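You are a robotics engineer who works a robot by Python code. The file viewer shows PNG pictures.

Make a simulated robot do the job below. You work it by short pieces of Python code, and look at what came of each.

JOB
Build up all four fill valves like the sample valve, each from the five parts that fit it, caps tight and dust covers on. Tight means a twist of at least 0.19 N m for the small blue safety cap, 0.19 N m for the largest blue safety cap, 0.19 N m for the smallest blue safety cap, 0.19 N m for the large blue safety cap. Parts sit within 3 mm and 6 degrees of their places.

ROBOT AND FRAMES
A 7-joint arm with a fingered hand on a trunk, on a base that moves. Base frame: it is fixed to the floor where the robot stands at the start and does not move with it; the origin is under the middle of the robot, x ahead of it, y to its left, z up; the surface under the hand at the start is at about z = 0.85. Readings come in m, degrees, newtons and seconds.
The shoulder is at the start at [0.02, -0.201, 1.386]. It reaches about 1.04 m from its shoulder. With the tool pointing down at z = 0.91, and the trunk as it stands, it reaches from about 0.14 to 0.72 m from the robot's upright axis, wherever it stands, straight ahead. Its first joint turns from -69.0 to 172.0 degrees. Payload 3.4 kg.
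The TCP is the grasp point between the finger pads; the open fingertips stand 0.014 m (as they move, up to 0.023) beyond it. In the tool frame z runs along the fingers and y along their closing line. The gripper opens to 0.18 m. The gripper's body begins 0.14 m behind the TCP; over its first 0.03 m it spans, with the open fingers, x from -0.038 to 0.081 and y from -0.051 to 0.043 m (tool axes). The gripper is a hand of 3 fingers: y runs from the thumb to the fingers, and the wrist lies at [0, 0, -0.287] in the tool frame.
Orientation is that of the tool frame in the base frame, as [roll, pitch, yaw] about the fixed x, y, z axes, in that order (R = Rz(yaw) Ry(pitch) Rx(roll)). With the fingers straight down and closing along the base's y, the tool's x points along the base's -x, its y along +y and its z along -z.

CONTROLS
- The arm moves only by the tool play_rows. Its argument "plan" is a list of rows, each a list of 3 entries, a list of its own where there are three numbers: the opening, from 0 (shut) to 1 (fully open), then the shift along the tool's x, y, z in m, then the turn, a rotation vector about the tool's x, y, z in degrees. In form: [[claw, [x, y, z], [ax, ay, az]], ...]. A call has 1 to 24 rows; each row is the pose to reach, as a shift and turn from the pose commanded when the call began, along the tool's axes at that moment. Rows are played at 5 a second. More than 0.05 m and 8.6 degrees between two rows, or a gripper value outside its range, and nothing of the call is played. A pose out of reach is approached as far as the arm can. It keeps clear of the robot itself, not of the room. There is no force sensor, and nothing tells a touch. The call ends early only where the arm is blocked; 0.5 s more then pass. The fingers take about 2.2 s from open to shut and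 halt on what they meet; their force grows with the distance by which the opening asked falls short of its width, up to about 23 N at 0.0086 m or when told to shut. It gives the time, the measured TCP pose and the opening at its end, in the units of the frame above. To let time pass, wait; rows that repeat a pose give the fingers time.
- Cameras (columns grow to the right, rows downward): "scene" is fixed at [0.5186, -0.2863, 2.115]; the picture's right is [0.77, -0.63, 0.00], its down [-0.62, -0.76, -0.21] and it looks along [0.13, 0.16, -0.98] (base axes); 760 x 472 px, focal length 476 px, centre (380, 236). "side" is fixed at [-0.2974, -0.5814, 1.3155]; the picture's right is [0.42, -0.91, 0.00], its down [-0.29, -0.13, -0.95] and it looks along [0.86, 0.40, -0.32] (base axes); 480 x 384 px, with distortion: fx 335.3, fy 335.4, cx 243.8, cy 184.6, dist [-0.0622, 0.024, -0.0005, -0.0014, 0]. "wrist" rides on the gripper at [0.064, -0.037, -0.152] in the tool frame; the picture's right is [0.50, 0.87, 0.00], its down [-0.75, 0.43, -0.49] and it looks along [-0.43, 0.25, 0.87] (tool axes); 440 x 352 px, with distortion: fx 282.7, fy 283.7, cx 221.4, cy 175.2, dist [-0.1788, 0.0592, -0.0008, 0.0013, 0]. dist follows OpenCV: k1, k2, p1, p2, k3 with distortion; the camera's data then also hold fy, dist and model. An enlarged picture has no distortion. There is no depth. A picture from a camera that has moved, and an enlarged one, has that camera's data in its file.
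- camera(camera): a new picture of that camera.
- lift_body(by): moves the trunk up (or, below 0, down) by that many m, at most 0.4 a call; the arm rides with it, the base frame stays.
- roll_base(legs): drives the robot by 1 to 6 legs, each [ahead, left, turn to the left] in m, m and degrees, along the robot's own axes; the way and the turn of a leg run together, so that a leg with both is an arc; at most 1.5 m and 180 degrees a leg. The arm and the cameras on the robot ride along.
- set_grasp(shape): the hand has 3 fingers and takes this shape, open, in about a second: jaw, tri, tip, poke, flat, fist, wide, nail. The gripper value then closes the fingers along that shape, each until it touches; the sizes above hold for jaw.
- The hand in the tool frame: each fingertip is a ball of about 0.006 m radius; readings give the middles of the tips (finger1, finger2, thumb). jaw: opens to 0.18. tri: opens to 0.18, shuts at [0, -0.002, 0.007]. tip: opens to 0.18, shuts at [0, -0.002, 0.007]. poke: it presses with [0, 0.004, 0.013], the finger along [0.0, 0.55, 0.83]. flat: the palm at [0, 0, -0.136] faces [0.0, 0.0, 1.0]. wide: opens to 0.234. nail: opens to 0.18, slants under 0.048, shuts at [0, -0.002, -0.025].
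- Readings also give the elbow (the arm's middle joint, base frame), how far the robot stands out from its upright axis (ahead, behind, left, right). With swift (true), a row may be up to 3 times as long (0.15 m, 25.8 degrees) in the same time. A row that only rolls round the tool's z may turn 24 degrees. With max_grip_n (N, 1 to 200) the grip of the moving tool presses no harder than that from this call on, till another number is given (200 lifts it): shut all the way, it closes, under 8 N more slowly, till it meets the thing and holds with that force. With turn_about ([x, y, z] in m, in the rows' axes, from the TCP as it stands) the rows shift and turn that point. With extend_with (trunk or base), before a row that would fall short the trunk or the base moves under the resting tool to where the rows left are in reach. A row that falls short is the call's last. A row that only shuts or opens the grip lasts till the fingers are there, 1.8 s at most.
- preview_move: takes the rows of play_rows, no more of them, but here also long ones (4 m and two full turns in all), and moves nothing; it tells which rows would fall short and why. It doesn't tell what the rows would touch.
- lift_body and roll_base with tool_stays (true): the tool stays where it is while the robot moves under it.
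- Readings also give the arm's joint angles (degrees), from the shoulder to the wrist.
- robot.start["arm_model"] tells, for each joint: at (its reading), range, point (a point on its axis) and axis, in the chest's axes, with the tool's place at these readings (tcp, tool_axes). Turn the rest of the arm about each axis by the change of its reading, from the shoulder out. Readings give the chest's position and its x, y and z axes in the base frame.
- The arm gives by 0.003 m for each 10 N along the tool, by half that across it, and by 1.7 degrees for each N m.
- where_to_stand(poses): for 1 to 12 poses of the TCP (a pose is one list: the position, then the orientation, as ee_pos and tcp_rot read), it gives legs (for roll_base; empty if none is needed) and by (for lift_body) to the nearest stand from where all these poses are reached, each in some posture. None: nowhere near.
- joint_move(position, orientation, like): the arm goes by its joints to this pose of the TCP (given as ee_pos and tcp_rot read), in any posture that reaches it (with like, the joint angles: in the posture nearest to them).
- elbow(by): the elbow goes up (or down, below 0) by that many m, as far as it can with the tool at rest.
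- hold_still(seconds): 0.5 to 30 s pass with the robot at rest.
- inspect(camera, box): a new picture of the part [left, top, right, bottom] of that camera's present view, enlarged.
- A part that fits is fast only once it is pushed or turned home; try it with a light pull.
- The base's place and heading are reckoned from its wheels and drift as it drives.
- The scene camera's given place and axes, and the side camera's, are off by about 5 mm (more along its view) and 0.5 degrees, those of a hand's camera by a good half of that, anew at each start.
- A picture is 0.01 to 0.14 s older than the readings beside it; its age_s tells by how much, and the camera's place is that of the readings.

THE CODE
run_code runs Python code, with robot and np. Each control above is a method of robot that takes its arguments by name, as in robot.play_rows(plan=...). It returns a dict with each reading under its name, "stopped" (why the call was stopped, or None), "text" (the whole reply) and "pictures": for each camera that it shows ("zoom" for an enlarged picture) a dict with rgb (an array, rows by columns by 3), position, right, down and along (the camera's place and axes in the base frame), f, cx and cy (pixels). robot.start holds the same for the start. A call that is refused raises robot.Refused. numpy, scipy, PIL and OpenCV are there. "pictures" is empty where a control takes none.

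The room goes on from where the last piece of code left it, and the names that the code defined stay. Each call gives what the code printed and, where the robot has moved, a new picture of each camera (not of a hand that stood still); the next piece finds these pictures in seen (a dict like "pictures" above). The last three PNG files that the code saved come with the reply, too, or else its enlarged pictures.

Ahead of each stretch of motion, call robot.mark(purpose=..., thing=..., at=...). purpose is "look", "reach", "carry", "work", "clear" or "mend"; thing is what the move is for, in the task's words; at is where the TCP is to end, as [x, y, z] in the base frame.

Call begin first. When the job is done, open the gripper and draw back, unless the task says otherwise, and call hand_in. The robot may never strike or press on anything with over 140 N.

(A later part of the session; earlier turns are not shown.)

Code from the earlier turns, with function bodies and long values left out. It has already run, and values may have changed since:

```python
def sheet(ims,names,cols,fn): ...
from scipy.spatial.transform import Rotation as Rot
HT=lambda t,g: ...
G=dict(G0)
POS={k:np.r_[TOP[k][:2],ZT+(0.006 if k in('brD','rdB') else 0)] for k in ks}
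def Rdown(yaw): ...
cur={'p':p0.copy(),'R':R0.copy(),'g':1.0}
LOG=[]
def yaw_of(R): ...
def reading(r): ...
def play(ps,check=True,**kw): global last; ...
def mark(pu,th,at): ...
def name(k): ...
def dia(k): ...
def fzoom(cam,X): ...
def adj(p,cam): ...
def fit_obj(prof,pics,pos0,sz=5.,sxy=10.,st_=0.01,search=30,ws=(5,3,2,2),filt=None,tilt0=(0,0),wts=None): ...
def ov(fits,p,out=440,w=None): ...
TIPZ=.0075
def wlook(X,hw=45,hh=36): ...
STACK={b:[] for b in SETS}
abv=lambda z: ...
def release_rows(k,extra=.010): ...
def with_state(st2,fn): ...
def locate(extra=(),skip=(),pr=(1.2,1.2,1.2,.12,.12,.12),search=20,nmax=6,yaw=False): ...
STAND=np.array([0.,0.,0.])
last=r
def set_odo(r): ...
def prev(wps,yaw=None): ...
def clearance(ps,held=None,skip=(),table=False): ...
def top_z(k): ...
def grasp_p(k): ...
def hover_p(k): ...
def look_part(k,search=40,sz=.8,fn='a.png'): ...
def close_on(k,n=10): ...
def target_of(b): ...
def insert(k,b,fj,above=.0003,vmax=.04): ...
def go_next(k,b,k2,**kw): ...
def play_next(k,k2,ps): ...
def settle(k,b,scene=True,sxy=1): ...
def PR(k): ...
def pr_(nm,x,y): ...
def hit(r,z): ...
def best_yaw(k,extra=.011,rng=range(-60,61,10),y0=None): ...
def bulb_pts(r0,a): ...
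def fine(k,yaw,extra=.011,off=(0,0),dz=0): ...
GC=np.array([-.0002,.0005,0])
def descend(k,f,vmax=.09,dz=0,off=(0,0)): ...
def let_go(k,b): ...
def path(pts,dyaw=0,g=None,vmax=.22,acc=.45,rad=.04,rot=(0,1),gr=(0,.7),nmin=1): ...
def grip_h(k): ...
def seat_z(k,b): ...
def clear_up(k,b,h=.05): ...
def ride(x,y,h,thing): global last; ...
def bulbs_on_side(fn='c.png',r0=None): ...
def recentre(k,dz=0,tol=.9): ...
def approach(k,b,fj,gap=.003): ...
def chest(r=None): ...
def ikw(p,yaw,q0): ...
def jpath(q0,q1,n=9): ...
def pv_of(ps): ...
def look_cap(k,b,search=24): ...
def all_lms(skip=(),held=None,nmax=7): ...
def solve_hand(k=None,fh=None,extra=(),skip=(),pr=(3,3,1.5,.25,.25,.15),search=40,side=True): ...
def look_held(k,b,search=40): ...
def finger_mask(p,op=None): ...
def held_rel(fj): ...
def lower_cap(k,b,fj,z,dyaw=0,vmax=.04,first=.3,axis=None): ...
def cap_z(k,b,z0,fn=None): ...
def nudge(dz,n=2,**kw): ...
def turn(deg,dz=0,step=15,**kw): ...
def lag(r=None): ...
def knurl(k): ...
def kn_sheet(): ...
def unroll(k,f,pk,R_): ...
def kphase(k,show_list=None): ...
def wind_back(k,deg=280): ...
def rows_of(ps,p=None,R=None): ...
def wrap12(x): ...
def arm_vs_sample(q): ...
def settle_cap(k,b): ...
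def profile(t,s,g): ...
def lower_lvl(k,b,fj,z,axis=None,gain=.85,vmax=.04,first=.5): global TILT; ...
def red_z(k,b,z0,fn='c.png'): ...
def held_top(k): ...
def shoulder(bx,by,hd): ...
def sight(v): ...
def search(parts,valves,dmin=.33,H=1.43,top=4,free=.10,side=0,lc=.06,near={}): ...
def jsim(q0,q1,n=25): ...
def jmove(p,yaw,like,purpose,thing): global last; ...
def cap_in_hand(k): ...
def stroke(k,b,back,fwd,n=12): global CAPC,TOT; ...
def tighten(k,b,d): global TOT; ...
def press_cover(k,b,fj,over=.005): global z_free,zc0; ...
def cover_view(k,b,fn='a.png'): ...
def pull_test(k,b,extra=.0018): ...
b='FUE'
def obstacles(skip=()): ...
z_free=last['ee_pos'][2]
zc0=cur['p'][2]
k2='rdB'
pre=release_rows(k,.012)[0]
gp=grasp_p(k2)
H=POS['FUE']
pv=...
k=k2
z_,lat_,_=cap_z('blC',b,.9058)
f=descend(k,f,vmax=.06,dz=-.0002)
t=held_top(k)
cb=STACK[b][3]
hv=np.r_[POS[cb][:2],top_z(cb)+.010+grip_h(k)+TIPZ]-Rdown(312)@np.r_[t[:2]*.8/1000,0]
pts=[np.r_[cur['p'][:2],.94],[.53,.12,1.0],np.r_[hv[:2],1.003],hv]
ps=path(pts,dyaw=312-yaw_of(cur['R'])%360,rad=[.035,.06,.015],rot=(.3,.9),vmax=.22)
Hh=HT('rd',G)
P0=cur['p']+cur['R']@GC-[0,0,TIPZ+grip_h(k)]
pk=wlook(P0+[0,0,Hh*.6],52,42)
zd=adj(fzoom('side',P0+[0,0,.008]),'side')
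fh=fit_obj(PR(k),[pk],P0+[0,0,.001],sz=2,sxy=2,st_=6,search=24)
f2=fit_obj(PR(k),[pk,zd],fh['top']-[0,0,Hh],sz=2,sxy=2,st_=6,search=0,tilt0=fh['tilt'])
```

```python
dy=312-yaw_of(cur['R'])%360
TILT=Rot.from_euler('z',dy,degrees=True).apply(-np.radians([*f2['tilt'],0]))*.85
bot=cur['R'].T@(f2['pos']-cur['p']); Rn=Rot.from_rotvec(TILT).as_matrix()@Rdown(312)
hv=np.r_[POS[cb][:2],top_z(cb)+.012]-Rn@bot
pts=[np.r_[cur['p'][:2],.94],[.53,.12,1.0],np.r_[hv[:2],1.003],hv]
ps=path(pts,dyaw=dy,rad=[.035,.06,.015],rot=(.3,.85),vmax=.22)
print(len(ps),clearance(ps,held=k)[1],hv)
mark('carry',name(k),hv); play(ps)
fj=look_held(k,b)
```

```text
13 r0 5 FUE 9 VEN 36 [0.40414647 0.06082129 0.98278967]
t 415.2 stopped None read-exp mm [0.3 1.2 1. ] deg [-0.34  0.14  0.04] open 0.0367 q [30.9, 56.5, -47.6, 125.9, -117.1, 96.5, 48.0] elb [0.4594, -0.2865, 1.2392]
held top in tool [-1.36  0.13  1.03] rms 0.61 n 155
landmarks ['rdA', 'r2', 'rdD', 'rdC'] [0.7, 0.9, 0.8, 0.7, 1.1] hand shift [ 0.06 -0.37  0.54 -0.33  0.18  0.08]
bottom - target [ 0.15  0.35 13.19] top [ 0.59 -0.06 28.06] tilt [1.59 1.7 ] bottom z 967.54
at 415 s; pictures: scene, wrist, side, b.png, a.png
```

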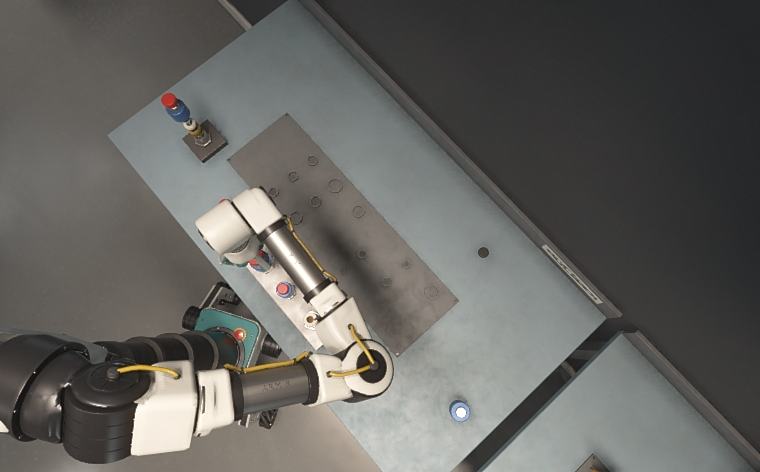

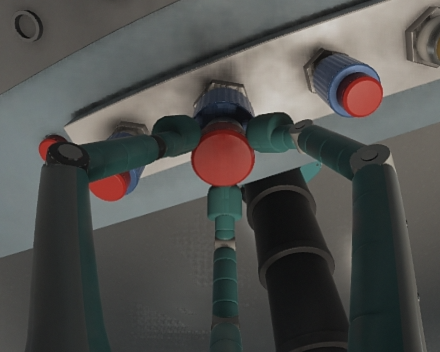

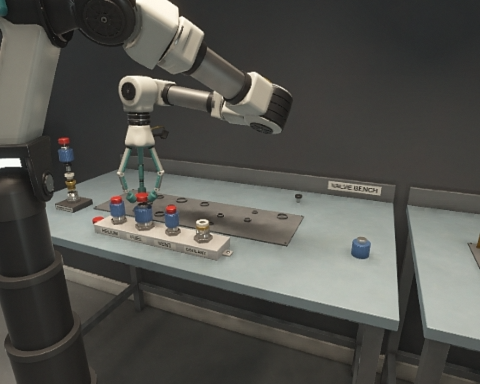

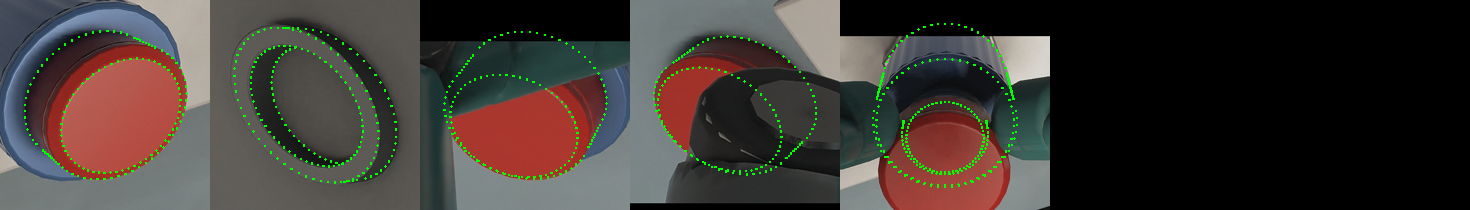

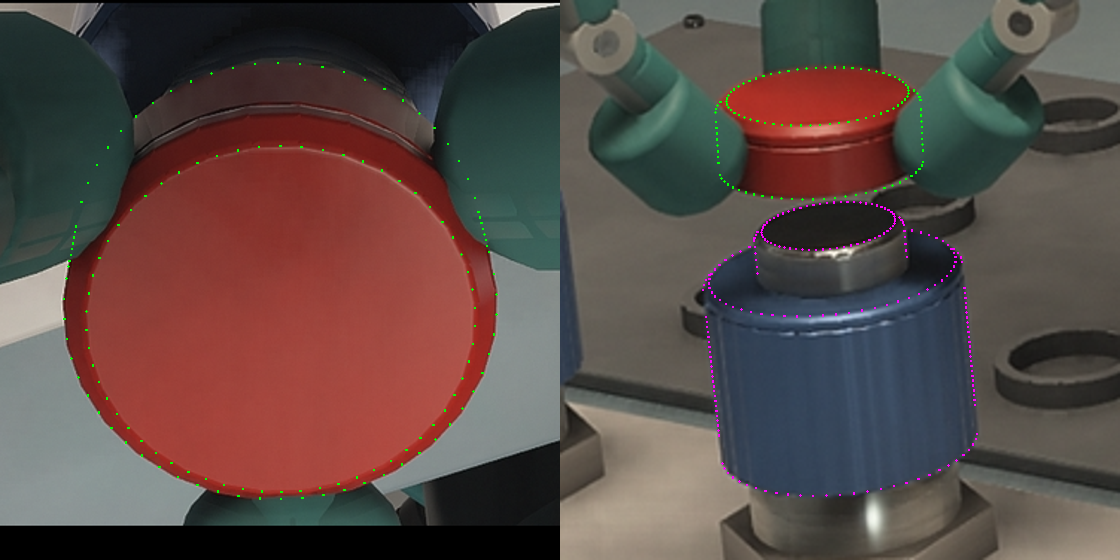

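```python
lower_lvl(k,b,fj,top_z(cb)+.0008,axis=POS[cb][:2],gain=.9,first=.4)
fj=look_held(k,b,search=14)
```

```text
move [ -0.59   0.06 -12.32] tilt [-0.09  1.11  0.03]
t 417.1 stopped None read-exp mm [0.8 0.6 1.2] deg [0.09 0.24 0.11] open 0.0367 q [30.6, 55.2, -49.2, 125.7, -120.2, 97.3, 48.9] elb [0.4602, -0.2814, 1.2316]
held top in tool [-1.25 -0.07  0.89] rms 0.52 n 157
landmarks ['rdA', 'r2', 'rdD', 'rdC'] [0.7, 1.0, 0.9, 0.8, 1.0] hand shift [-0.23  0.31  0.05 -0.05  0.23  0.06]
bottom - target [-0.04  0.44  1.21] top [ 0.11  0.31 16.1 ] tilt [0.53 0.58] bottom z 955.56
at 417 s; pictures: scene, wrist, side, b.png, a.png
```

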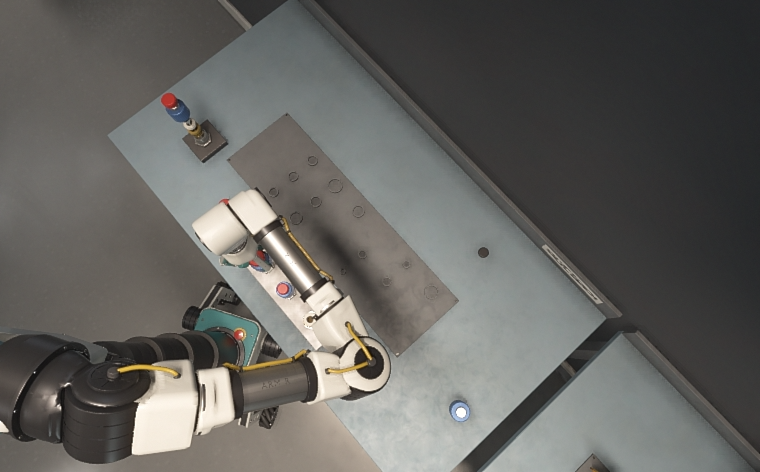

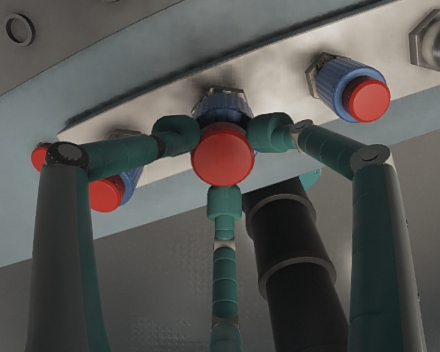

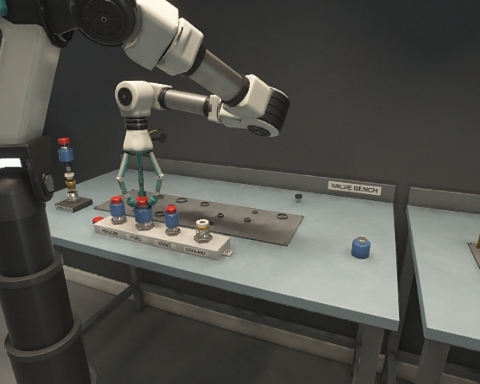

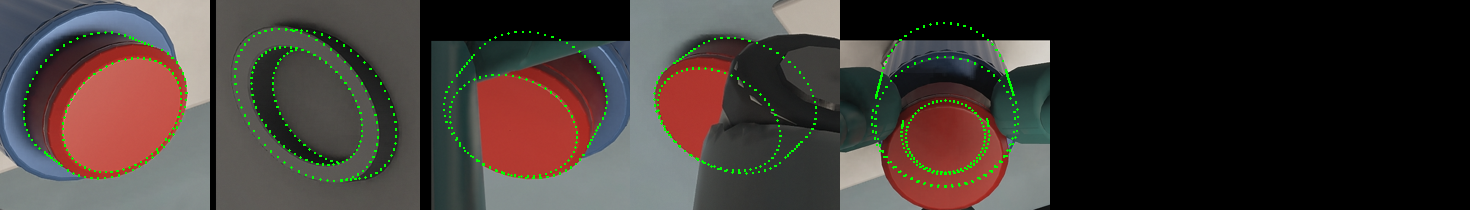

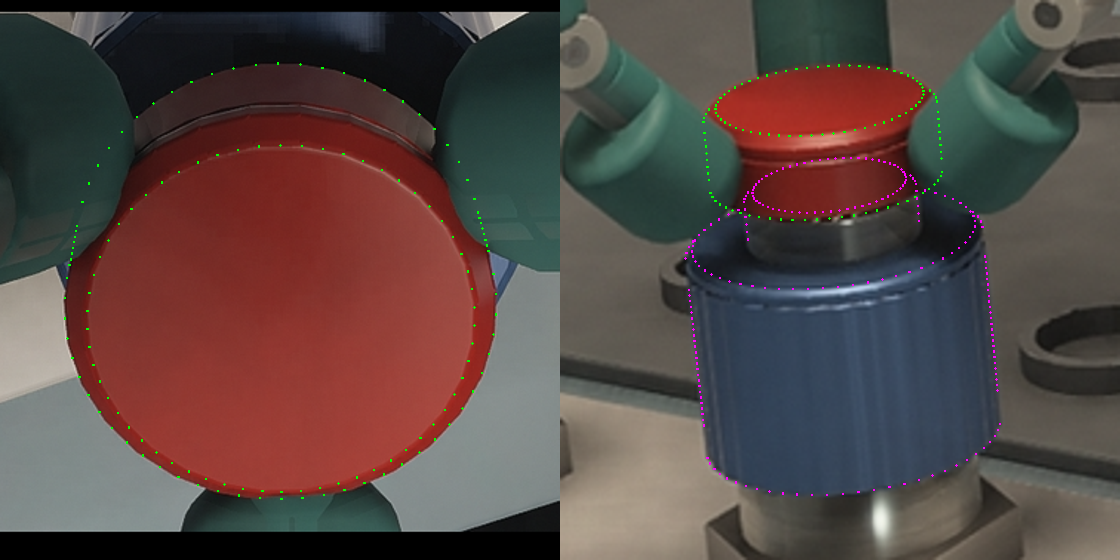

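```python
give,e=press_cover(k,b,fj,over=.007); cover_view(k,b)
```

```text
t 418.9 stopped None read-exp mm [0.9 1.  5.7] deg [0.16 0.16 0.08] open 0.0379 q [29.6, 55.1, -49.8, 124.5, -121.6, 95.7, 48.1] elb [0.4561, -0.2845, 1.2294]
give 4.6 mm shoulder 944.51
red from 945.30 to 959.20 | fit bottom z 944.58 lat [ 0.05 -0.05] tilt [ 0.  -0.1] rms 0.44 n 90
held top in tool [-2.54  1.58  2.35] rms 0.59 n 104
at 419 s; pictures: scene, wrist, side, c.png, a.png
```

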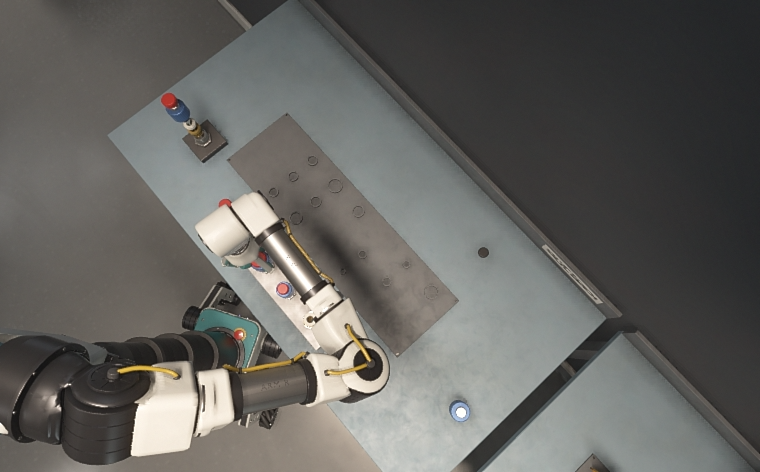

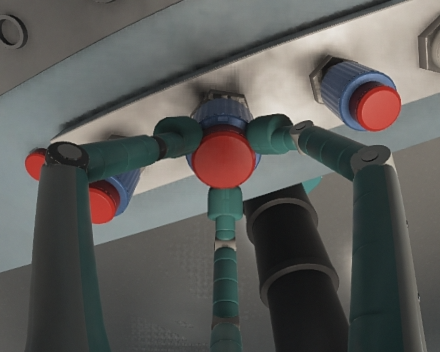

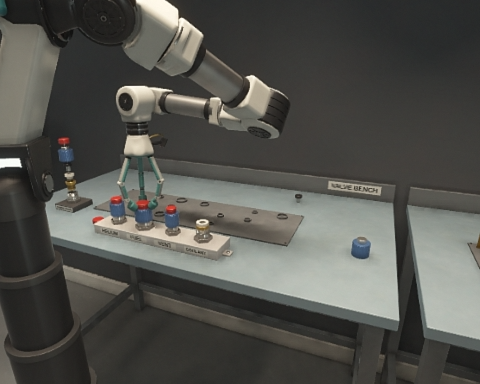

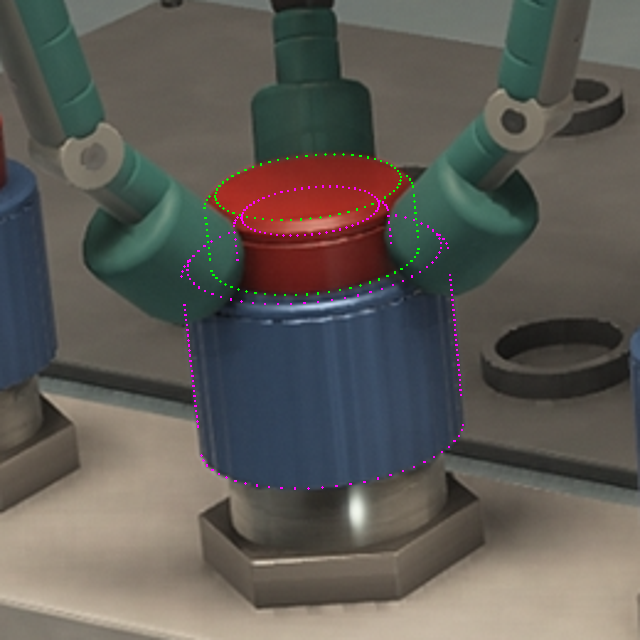

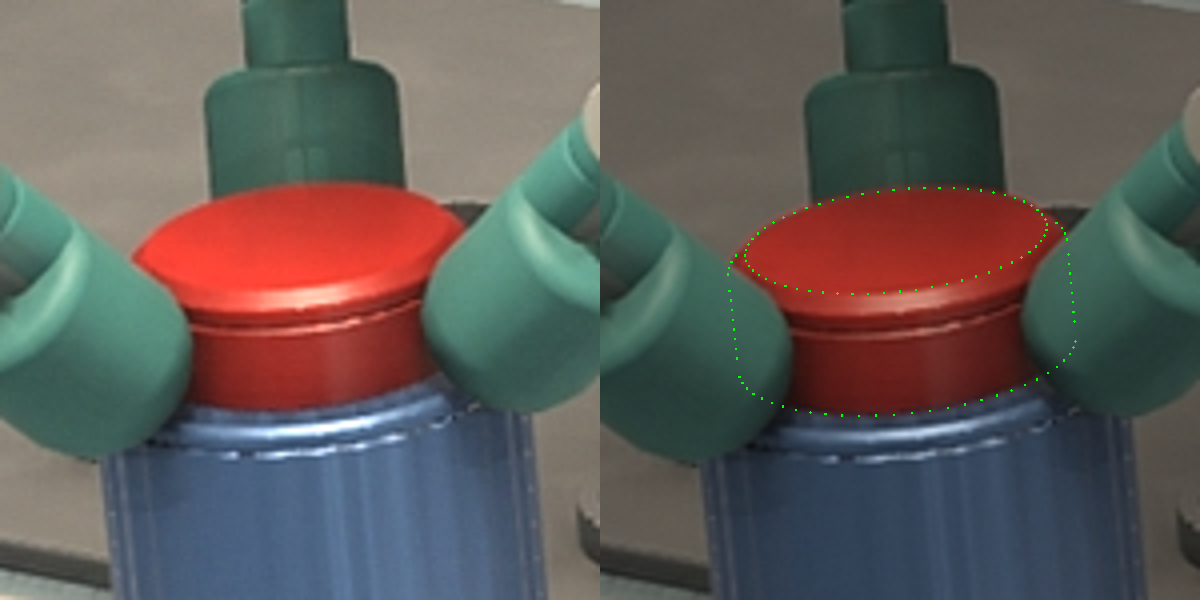

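```python
g2,z=pull_test(k,b)
search(['bkC','blD','rdC'],['COO'],side=1,dmin=.28,top=8)
search(['bkC','blD'],['COO'],side=1,dmin=.30,top=4)
print(STAND)
```

```text
t 419.7 stopped None read-exp mm [ 2.5 -0.5  0.6] deg [0.02 0.17 0.07] open 0.0371 q [29.7, 55.0, -49.8, 124.7, -121.6, 96.0, 48.3] elb [0.4583, -0.2833, 1.2286]
give before 4.6, now -0.5 mm
red from 945.30 to 959.20 | fit bottom z 944.59 lat [ 0.05 -0.03] tilt [ 0.  -0.2] rms 0.51 n 89
held top in tool [-1.63  0.55 -0.46] rms 0.45 n 147
0.038 0.07 -0.23 45 sh 0.23 -0.36 leg 0.18 {'bkC': 0.65, 'blD': 0.38, 'rdC': 0.65, 'COO': 0.29}
0.036 0.08 -0.21 40 sh 0.22 -0.35 leg 0.19 {'bkC': 0.65, 'blD': 0.39, 'rdC': 0.64, 'COO': 0.29}
0.036 0.09 -0.2 35 sh 0.22 -0.35 leg 0.19 {'bkC': 0.65, 'blD': 0.39, 'rdC': 0.65, 'COO': 0.29}
0.035 0.1 -0.21 35 sh 0.23 -0.36 leg 0.18 {'bkC': 0.64, 'blD': 0.37, 'rdC': 0.65, 'COO': 0.29}
0.035 0.08 -0.22 40 sh 0.22 -0.36 leg 0.18 {'bkC': 0.65, 'blD': 0.38, 'rdC': 0.65, 'COO': 0.29}
0.034 0.1 -0.18 30 sh 0.22 -0.34 leg 0.2 {'bkC': 0.66, 'blD': 0.39, 'rdC': 0.64, 'COO': 0.29}
0.033 0.1 -0.2 35 sh 0.23 -0.35 leg 0.18 {'bkC': 0.64, 'blD': 0.38, 'rdC': 0.64, 'COO': 0.28}
0.033 0.07 -0.22 45 sh 0.23 -0.35 leg 0.18 {'bkC': 0.65, 'blD': 0.39, 'rdC': 0.64, 'COO': 0.28}

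0.034 0.12 -0.2 25 sh 0.22 -0.37 leg 0.17 {'bkC': 0.65, 'blD': 0.38, 'COO': 0.3}
0.032 0.15 -0.18 15 sh 0.22 -0.37 leg 0.17 {'bkC': 0.66, 'blD': 0.38, 'COO': 0.3}
0.03 0.13 -0.19 20 sh 0.22 -0.37 leg 0.17 {'bkC': 0.66, 'blD': 0.38, 'COO': 0.31}
0.03 0.1 -0.2 30 sh 0.22 -0.36 leg 0.18 {'bkC': 0.66, 'blD': 0.39, 'COO': 0.3}

[ 0.03536338  0.03433105 34.4       ]
at 420 s; pictures: scene, wrist, side, a.png
```

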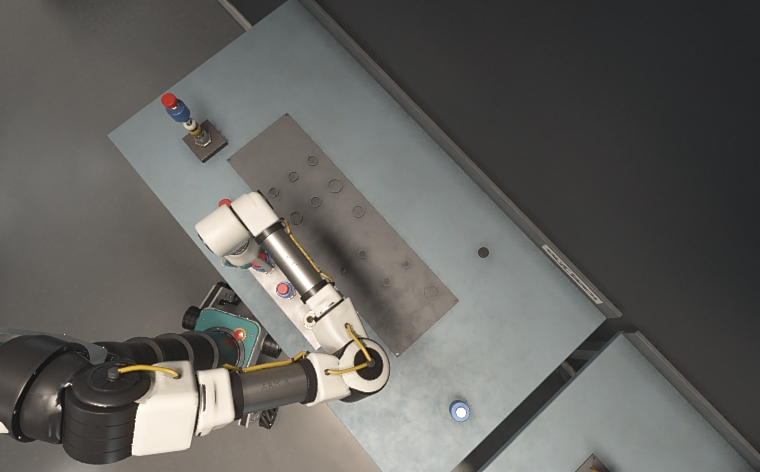

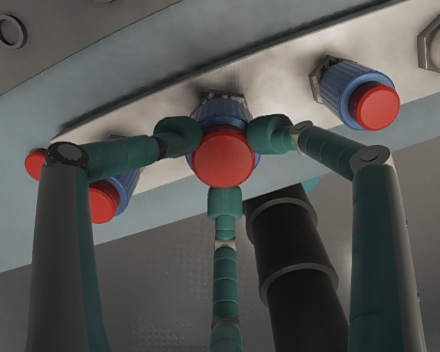

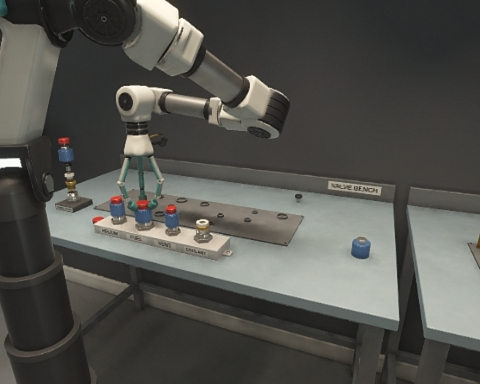

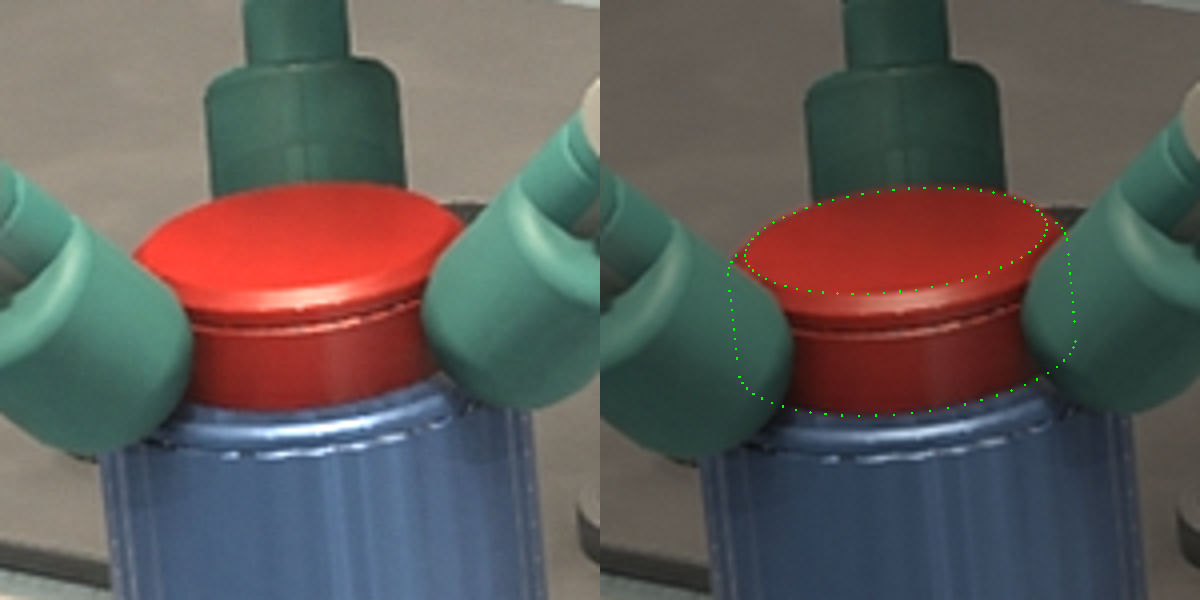

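```python
mark('work',name(k),cur['p']+[0,0,.0013]); nudge(.0013,n=2)
print('give %.1f'%(((last['ee_pos'][2]-z_free)-(cur['p'][2]-zc0))*1000)); red_z(k,b,.9446,None); held_top(k)
```

```text
t 420.1 stopped None read-exp mm [ 2.5 -0.6 -0.5] deg [0.02 0.17 0.05] open 0.037 q [29.7, 55.1, -49.8, 124.9, -121.6, 96.0, 48.5] elb [0.4583, -0.2833, 1.2286]
give -1.6
red from 945.30 to 959.20 | fit bottom z 944.60 lat [ 0.06 -0.03] tilt [ 0.  -0.2] rms 0.46 n 85
held top in tool [-1.69  0.46 -0.24] rms 0.50 n 144
at 420 s; pictures: scene, wrist, side, 1307_zoom.png, 1308_zoom.png
```

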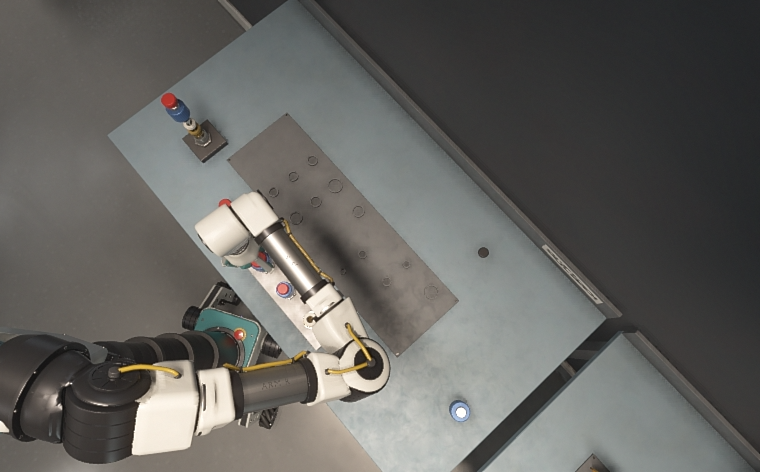

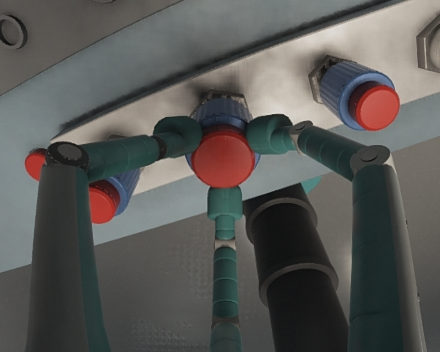

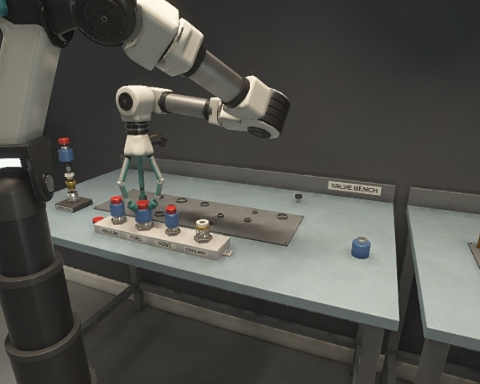

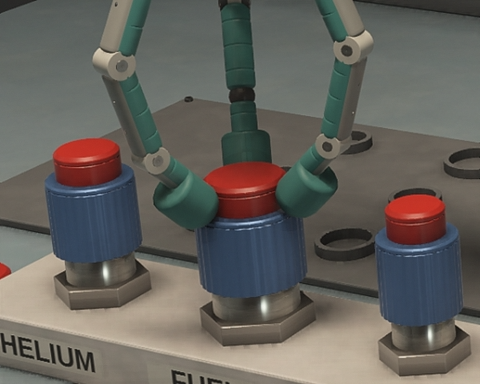

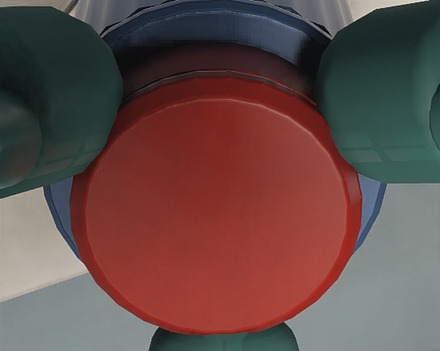

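```python
POS[k]=np.r_[POS[cb][:2],.9446]; STACK[b].append(k)
cur['p'][2]=.9446+HT('rd',G)-.0003+.0016; TILT=np.zeros(3)
pre=release_rows(k,.013)[0]; tg=cur['p']+[0,0,.052]
ps=pre+with_state({'g':pre[0][2]},lambda:path([tg],vmax=.15,rot=(.4,1)))
mark('clear',name(k),tg); play(ps)
red_z(k,b,.9446)
cur['dR']=np.eye(3); solve_hand(pr=(3,3,2,.25,.25,.2),side=False); set_odo(last)
k='bkC'; b='COO'
r=ride(.10,-.195,32,name(k))
ims=locate(pr=(6,6,1,.12,.12,1),yaw=True,search=60); sheet(ims,['']*len(ims),7,'b.png'); set_odo(last)
```

```text
t 422.5 stopped None read-exp mm [1.  1.7 0.2] deg [0.16 0.28 0.14] open 0.0527 q [34.0, 55.4, -47.1, 129.2, -116.6, 101.9, 51.4] elb [0.4675, -0.2768, 1.243]
red from 945.40 to 959.40 | fit bottom z 944.60 lat [ 0.08 -0.07] tilt [ 0.  -0.1] rms 0.37 n 148
landmarks ['rdB', 'rdA', 'rdD', 'r2', 'whB'] [1.0, 1.0, 1.4, 1.0, 1.0] hand shift [ 0.47  0.35 -0.62 -0.02  0.36  0.04]
stand [ 0.035  0.035 34.156] odo [-0.0058  0.0016  0.    ] -1.24
leg [-0.07  -0.228 -2.156] hand to [ 0.47  -0.183  1.012]
t 425.0 stopped None read-exp mm [0.  0.  0.6] deg [ 0.13 -0.15 -0.2 ] open 0.0527 q [34.0, 55.4, -47.1, 129.4, -116.9, 102.0, 51.6] elb [0.5231, -0.5162, 1.2429]
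[0.1071, -0.1835, 32.9] vs plan [-3.3  0.1  0.6]
[0.7, 0.6, 1.0]
landmarks ['whB', 'rdA', 'r8'] hand shift mm [ 0.91 -1.3  -0.58] deg [-0.06 -0.22  0.04]
stand [ 0.096 -0.189 32.197] odo [-0.0053 -0.0009  0.    ] -1.1
at 425 s; pictures: scene, wrist, side, c.png, b.png
```

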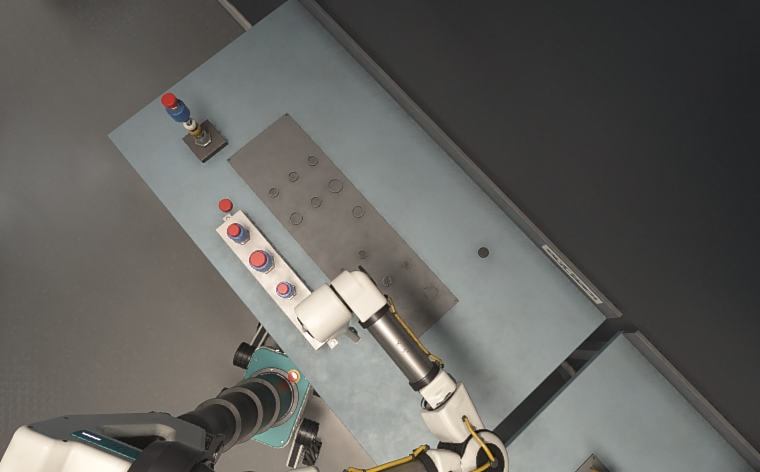

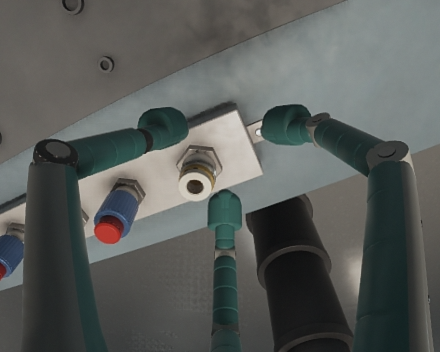

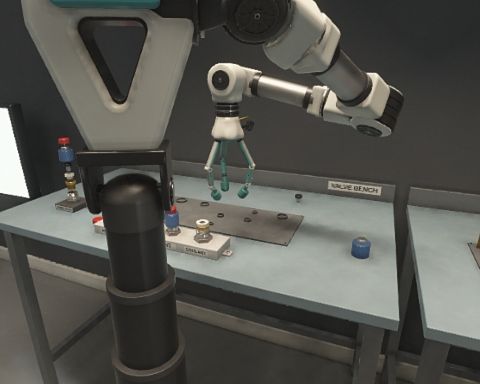

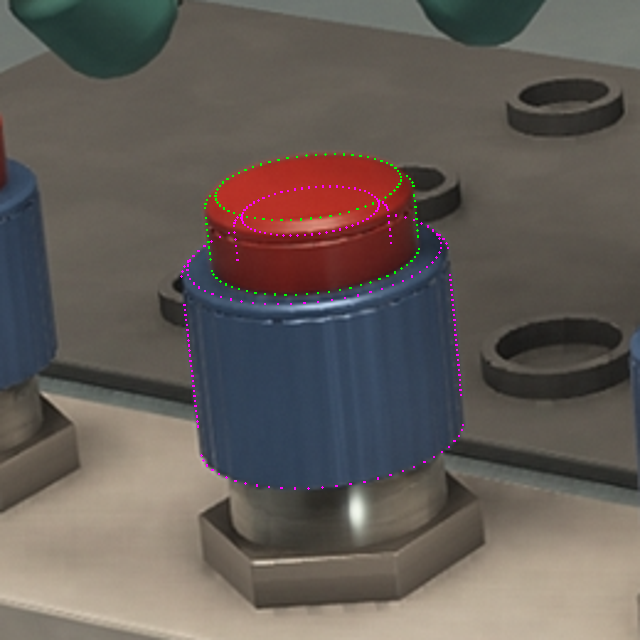

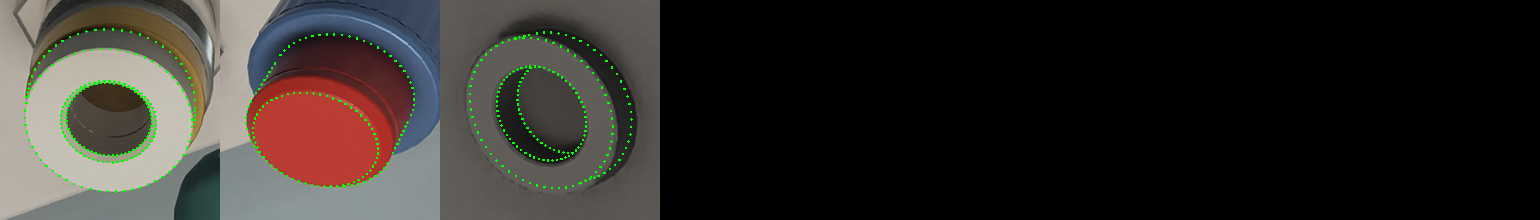

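```python
hv=hover_p(k)
pts=[[.70,-.235,.99],np.r_[hv[:2],.95],hv]
ps=path(pts,dyaw=295-yaw_of(cur['R'])%360,g=(dia(k)+.011)/.18,rad=[.08,.03],rot=(.1,.9),gr=(.1,.7))
print(len(ps),clearance(ps)[1],pv_of(ps))
gp=grasp_p(k); H=POS[b]
pv=prev([(.7,-.235,.99,302),(*gp[:2],.95,295),(*gp,295),(*gp[:2],.95,295),(.62,-.2,.99,299),(*H[:2],.99,302),(*H[:2],.94,302)]); print(pv)
assert 'every row' in pv
mark('reach',name(k),hv); play(ps)
f=look_part(k,search=60)
```

```text
13 bkC 19 COO 63 wall 66 every row is in reach
every row is in reach
t 428.5 stopped None read-exp mm [0.5 0.7 1.7] deg [ 0.04 -0.09  0.2 ] open 0.0378 q [50.9, 45.1, -43.6, 45.7, -120.1, 82.2, -2.0] elb [0.5709, -0.4335, 1.2626]
bkC seen - mapped mm [-0.12  0.96 -1.4 ] rms 0.64 n 237
at 429 s; pictures: scene, wrist, side, a.png
```

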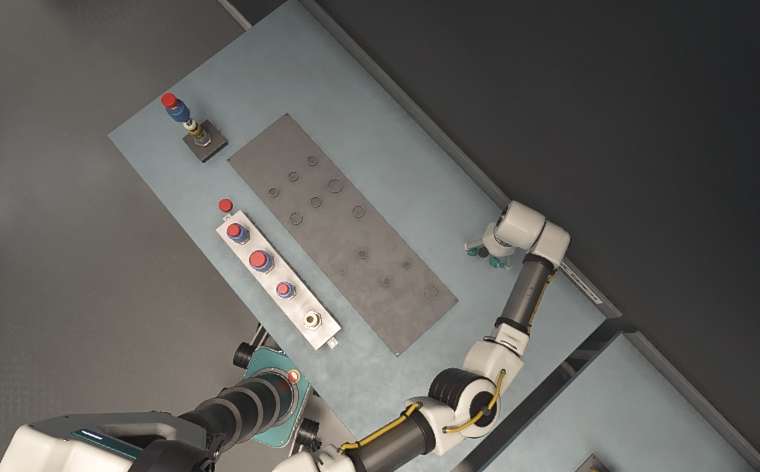

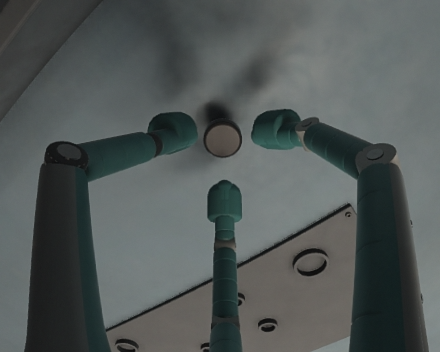

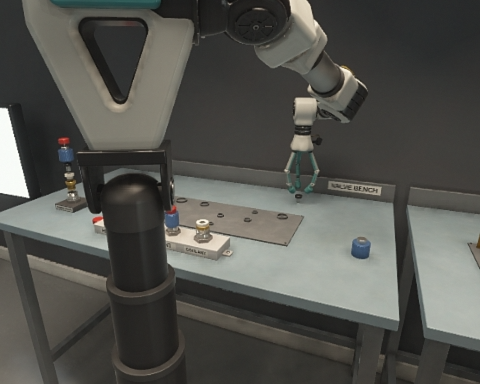

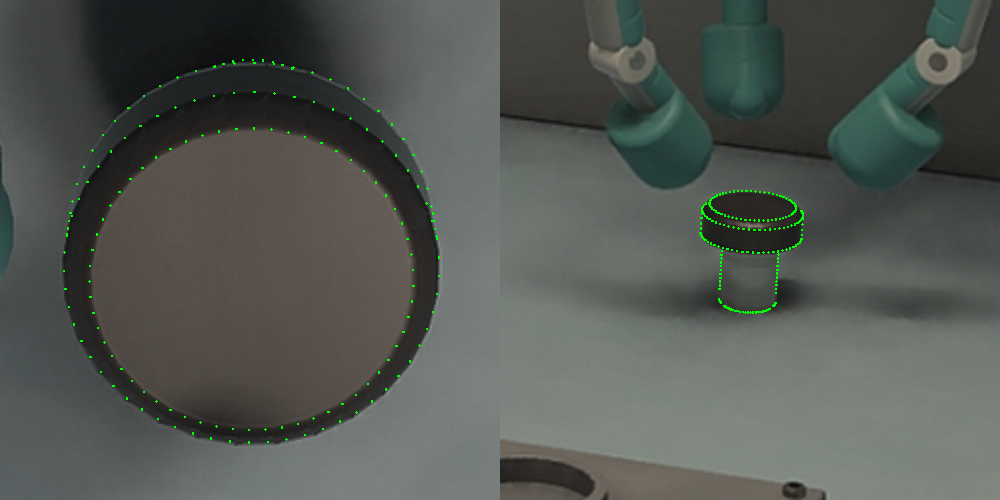

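```python
f=descend(k,f,vmax=.07)
close_on(k,7)
t=held_top(k)
assert np.hypot(*t[:2])<3 and 0<t[2]<4
t_=target_of(b); hv=np.r_[POS[t_][:2],top_z(t_)+.016+grip_h(k)+TIPZ]-Rdown(302)@np.r_[t[:2]*.8/1000,0]
pts=[np.r_[cur['p'][:2],.95],[.62,-.2,.995],np.r_[hv[:2],.998],hv]
ps=path(pts,dyaw=302-yaw_of(cur['R'])%360,rad=[.035,.08,.015],rot=(.2,.92),vmax=.24)
print(len(ps),clearance(ps,held=k)[1])
mark('carry',name(k),hv); play(ps)
fj=look_held(k,b,search=50)
```

```text
clear bkC 5.6 table 13.2 splash 79.1 r11 111.2
t 429.8 stopped None read-exp mm [-0.5  1.3  0.1] deg [ 0.04 -0.09  0.2 ] open 0.0378 q [50.3, 43.0, -44.0, 41.4, -120.5, 79.1, -3.8] elb [0.5689, -0.4205, 1.2557]
at the grasp: seen - expected [ 0.36  0.11 -1.09] rms 0.70 n 237
t 431.0 stopped None read-exp mm [-0.1  1.2 -0.3] deg [ 0.04 -0.09  0.2 ] open 0.0232 q [50.3, 43.0, -44.0, 41.3, -120.5, 79.0, -3.9] elb [0.5689, -0.4205, 1.2557]
tips [[0.0154, 0.009, 0.0068], [-0.0154, 0.0096, 0.0067], [-0.0005, -0.0171, 0.0074]]
held top in tool [-0.27  0.56  3.14] rms 0.60 n 187
15 COO 16 VENcap 59 VEN 59
t 435.2 stopped None read-exp mm [ 0.3  2.1 -0.1] deg [ 0.12  0.19 -0.2 ] open 0.0236 q [38.7, 45.6, -60.0, 128.3, -123.1, 101.8, 69.7] elb [0.5327, -0.4516, 1.215]
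held top in tool [-0.59  0.23  2.75] rms 0.76 n 177
landmarks ['rdA', 'r8', 'rdB'] [0.8, 1.0, 0.8, 0.7] hand shift [ 0.45  0.91 -0.88  0.05  0.09 -0.23]
bottom - target [ 0.71  1.21 16.09] top [ 0.82  1.1  45.29] tilt [0.22 0.2 ] bottom z 947.41
at 435 s; pictures: scene, wrist, side, b.png, a.png
```

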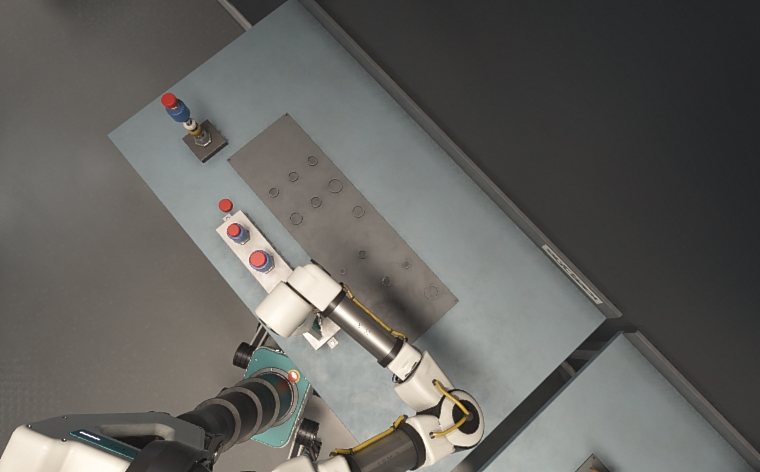

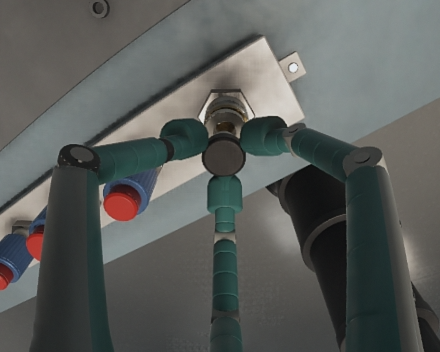

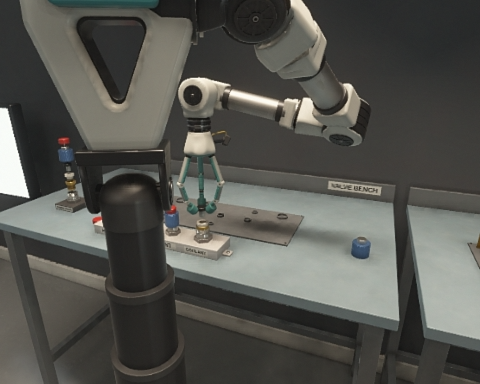

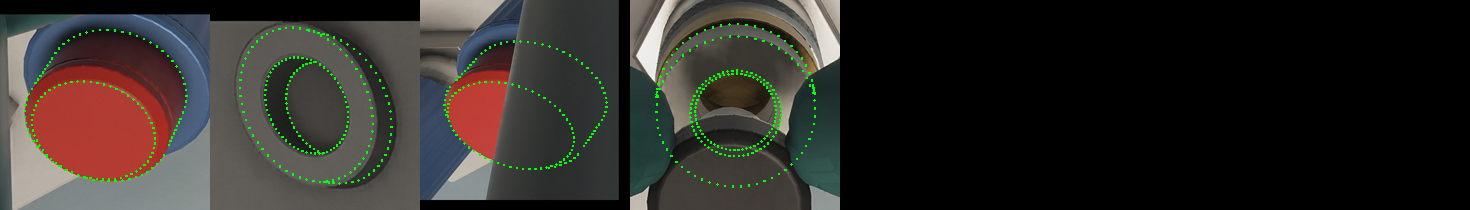

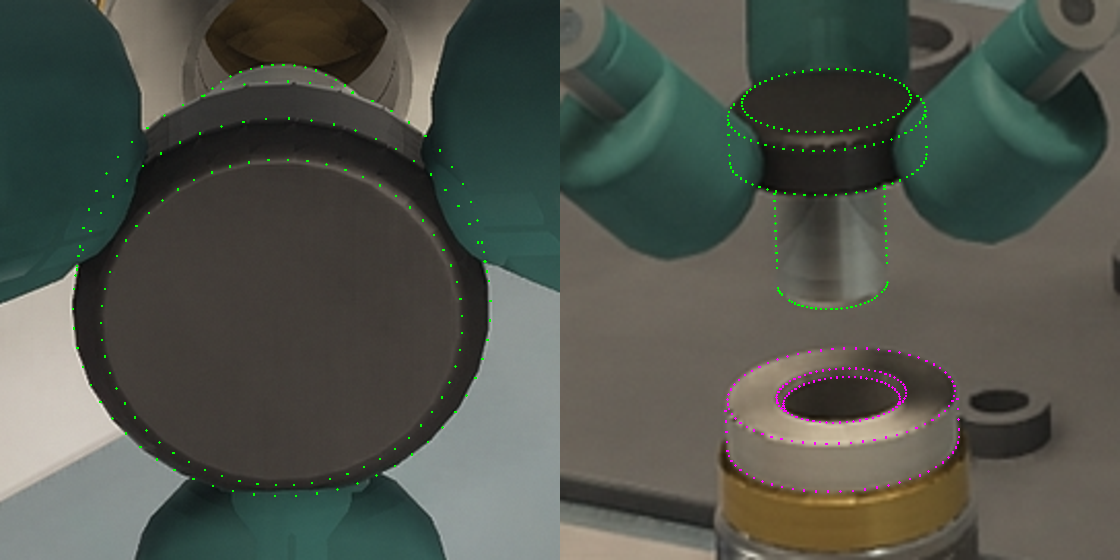

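```python
approach(k,b,fj,gap=.003)
fj=look_held(k,b,search=16)
e=(fj['pos'][:2]-POS[target_of(b)][:2])*1000
if np.hypot(*e)<.9 and np.hypot(*fj['tilt'])<1.5: e=insert(k,b,fj,above=.0007)
```

```text
t 436.4 stopped None read-exp mm [0.7 0.1 0.6] deg [ 0.12  0.19 -0.2 ] open 0.0236 q [37.6, 45.8, -60.8, 127.4, -124.6, 100.3, 69.0] elb [0.5279, -0.4543, 1.2089]
held top in tool [-0.59  0.12  2.55] rms 0.71 n 179
landmarks ['rdA', 'r8', 'rdB'] [0.7, 0.9, 0.8, 0.9] hand shift [ 0.25  0.54 -0.21  0.07  0.13 -0.22]
bottom - target [0.32 1.11 2.73] top [ 0.32  0.54 31.92] tilt [ 1.12 -0.  ] bottom z 934.04
at 436 s; pictures: scene, wrist, side, b.png, a.png
```

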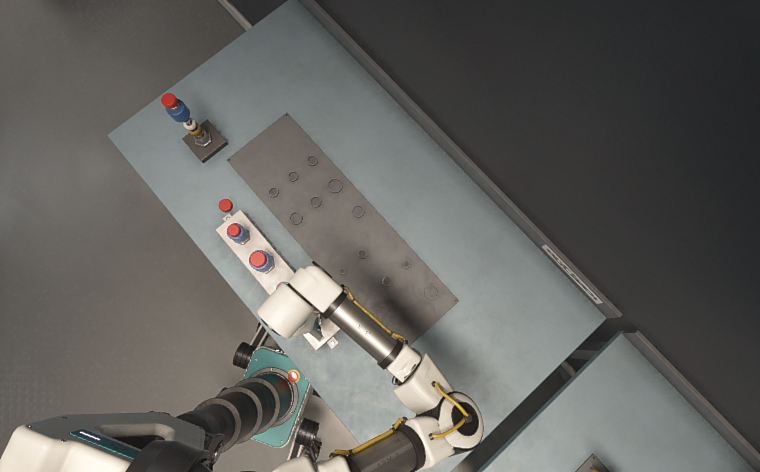

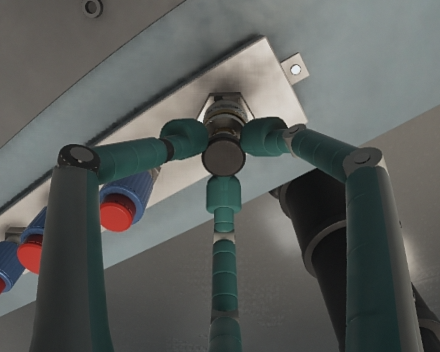

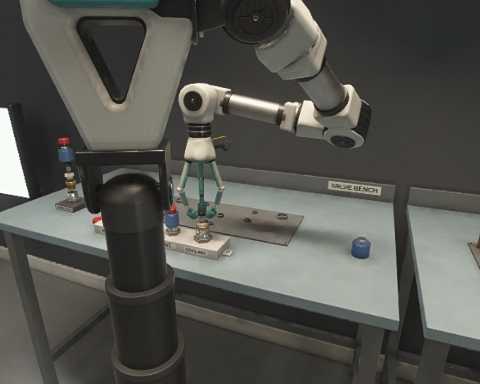

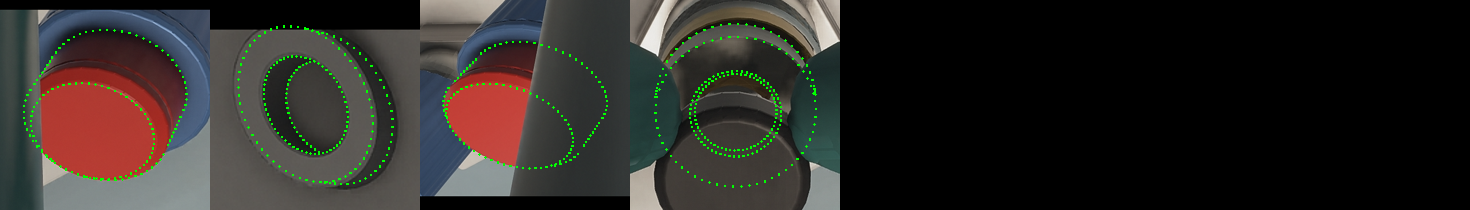

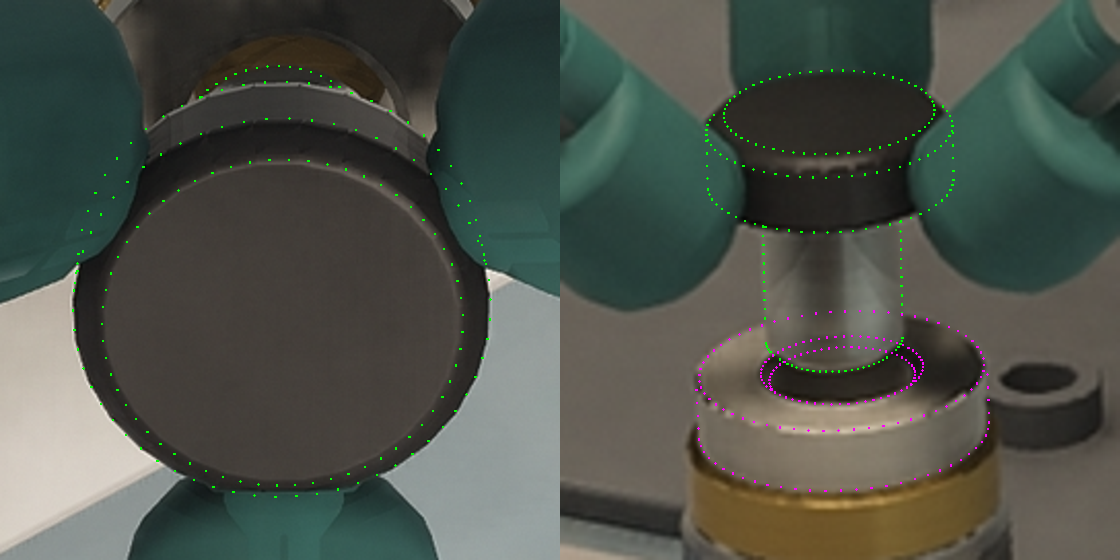

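```python
e=insert(k,b,fj,above=.0007,vmax=.03); held_top(k)
```

```text
insert by [ -0.32  -0.94 -22.14]
t 437.8 stopped None read-exp mm [-1.5  1.6  1.8] deg [ 0.06  0.28 -0.2 ] open 0.0236 q [35.9, 46.0, -62.0, 125.8, -126.9, 97.8, 67.9] elb [0.5232, -0.4627, 1.1993]
in place, side view: off seat mm [-0.    0.06  0.91] rms 0.71 n 56
held top in tool [-0.59  0.09  2.6 ] rms 0.70 n 164
at 438 s; pictures: scene, wrist, side, c.png
```

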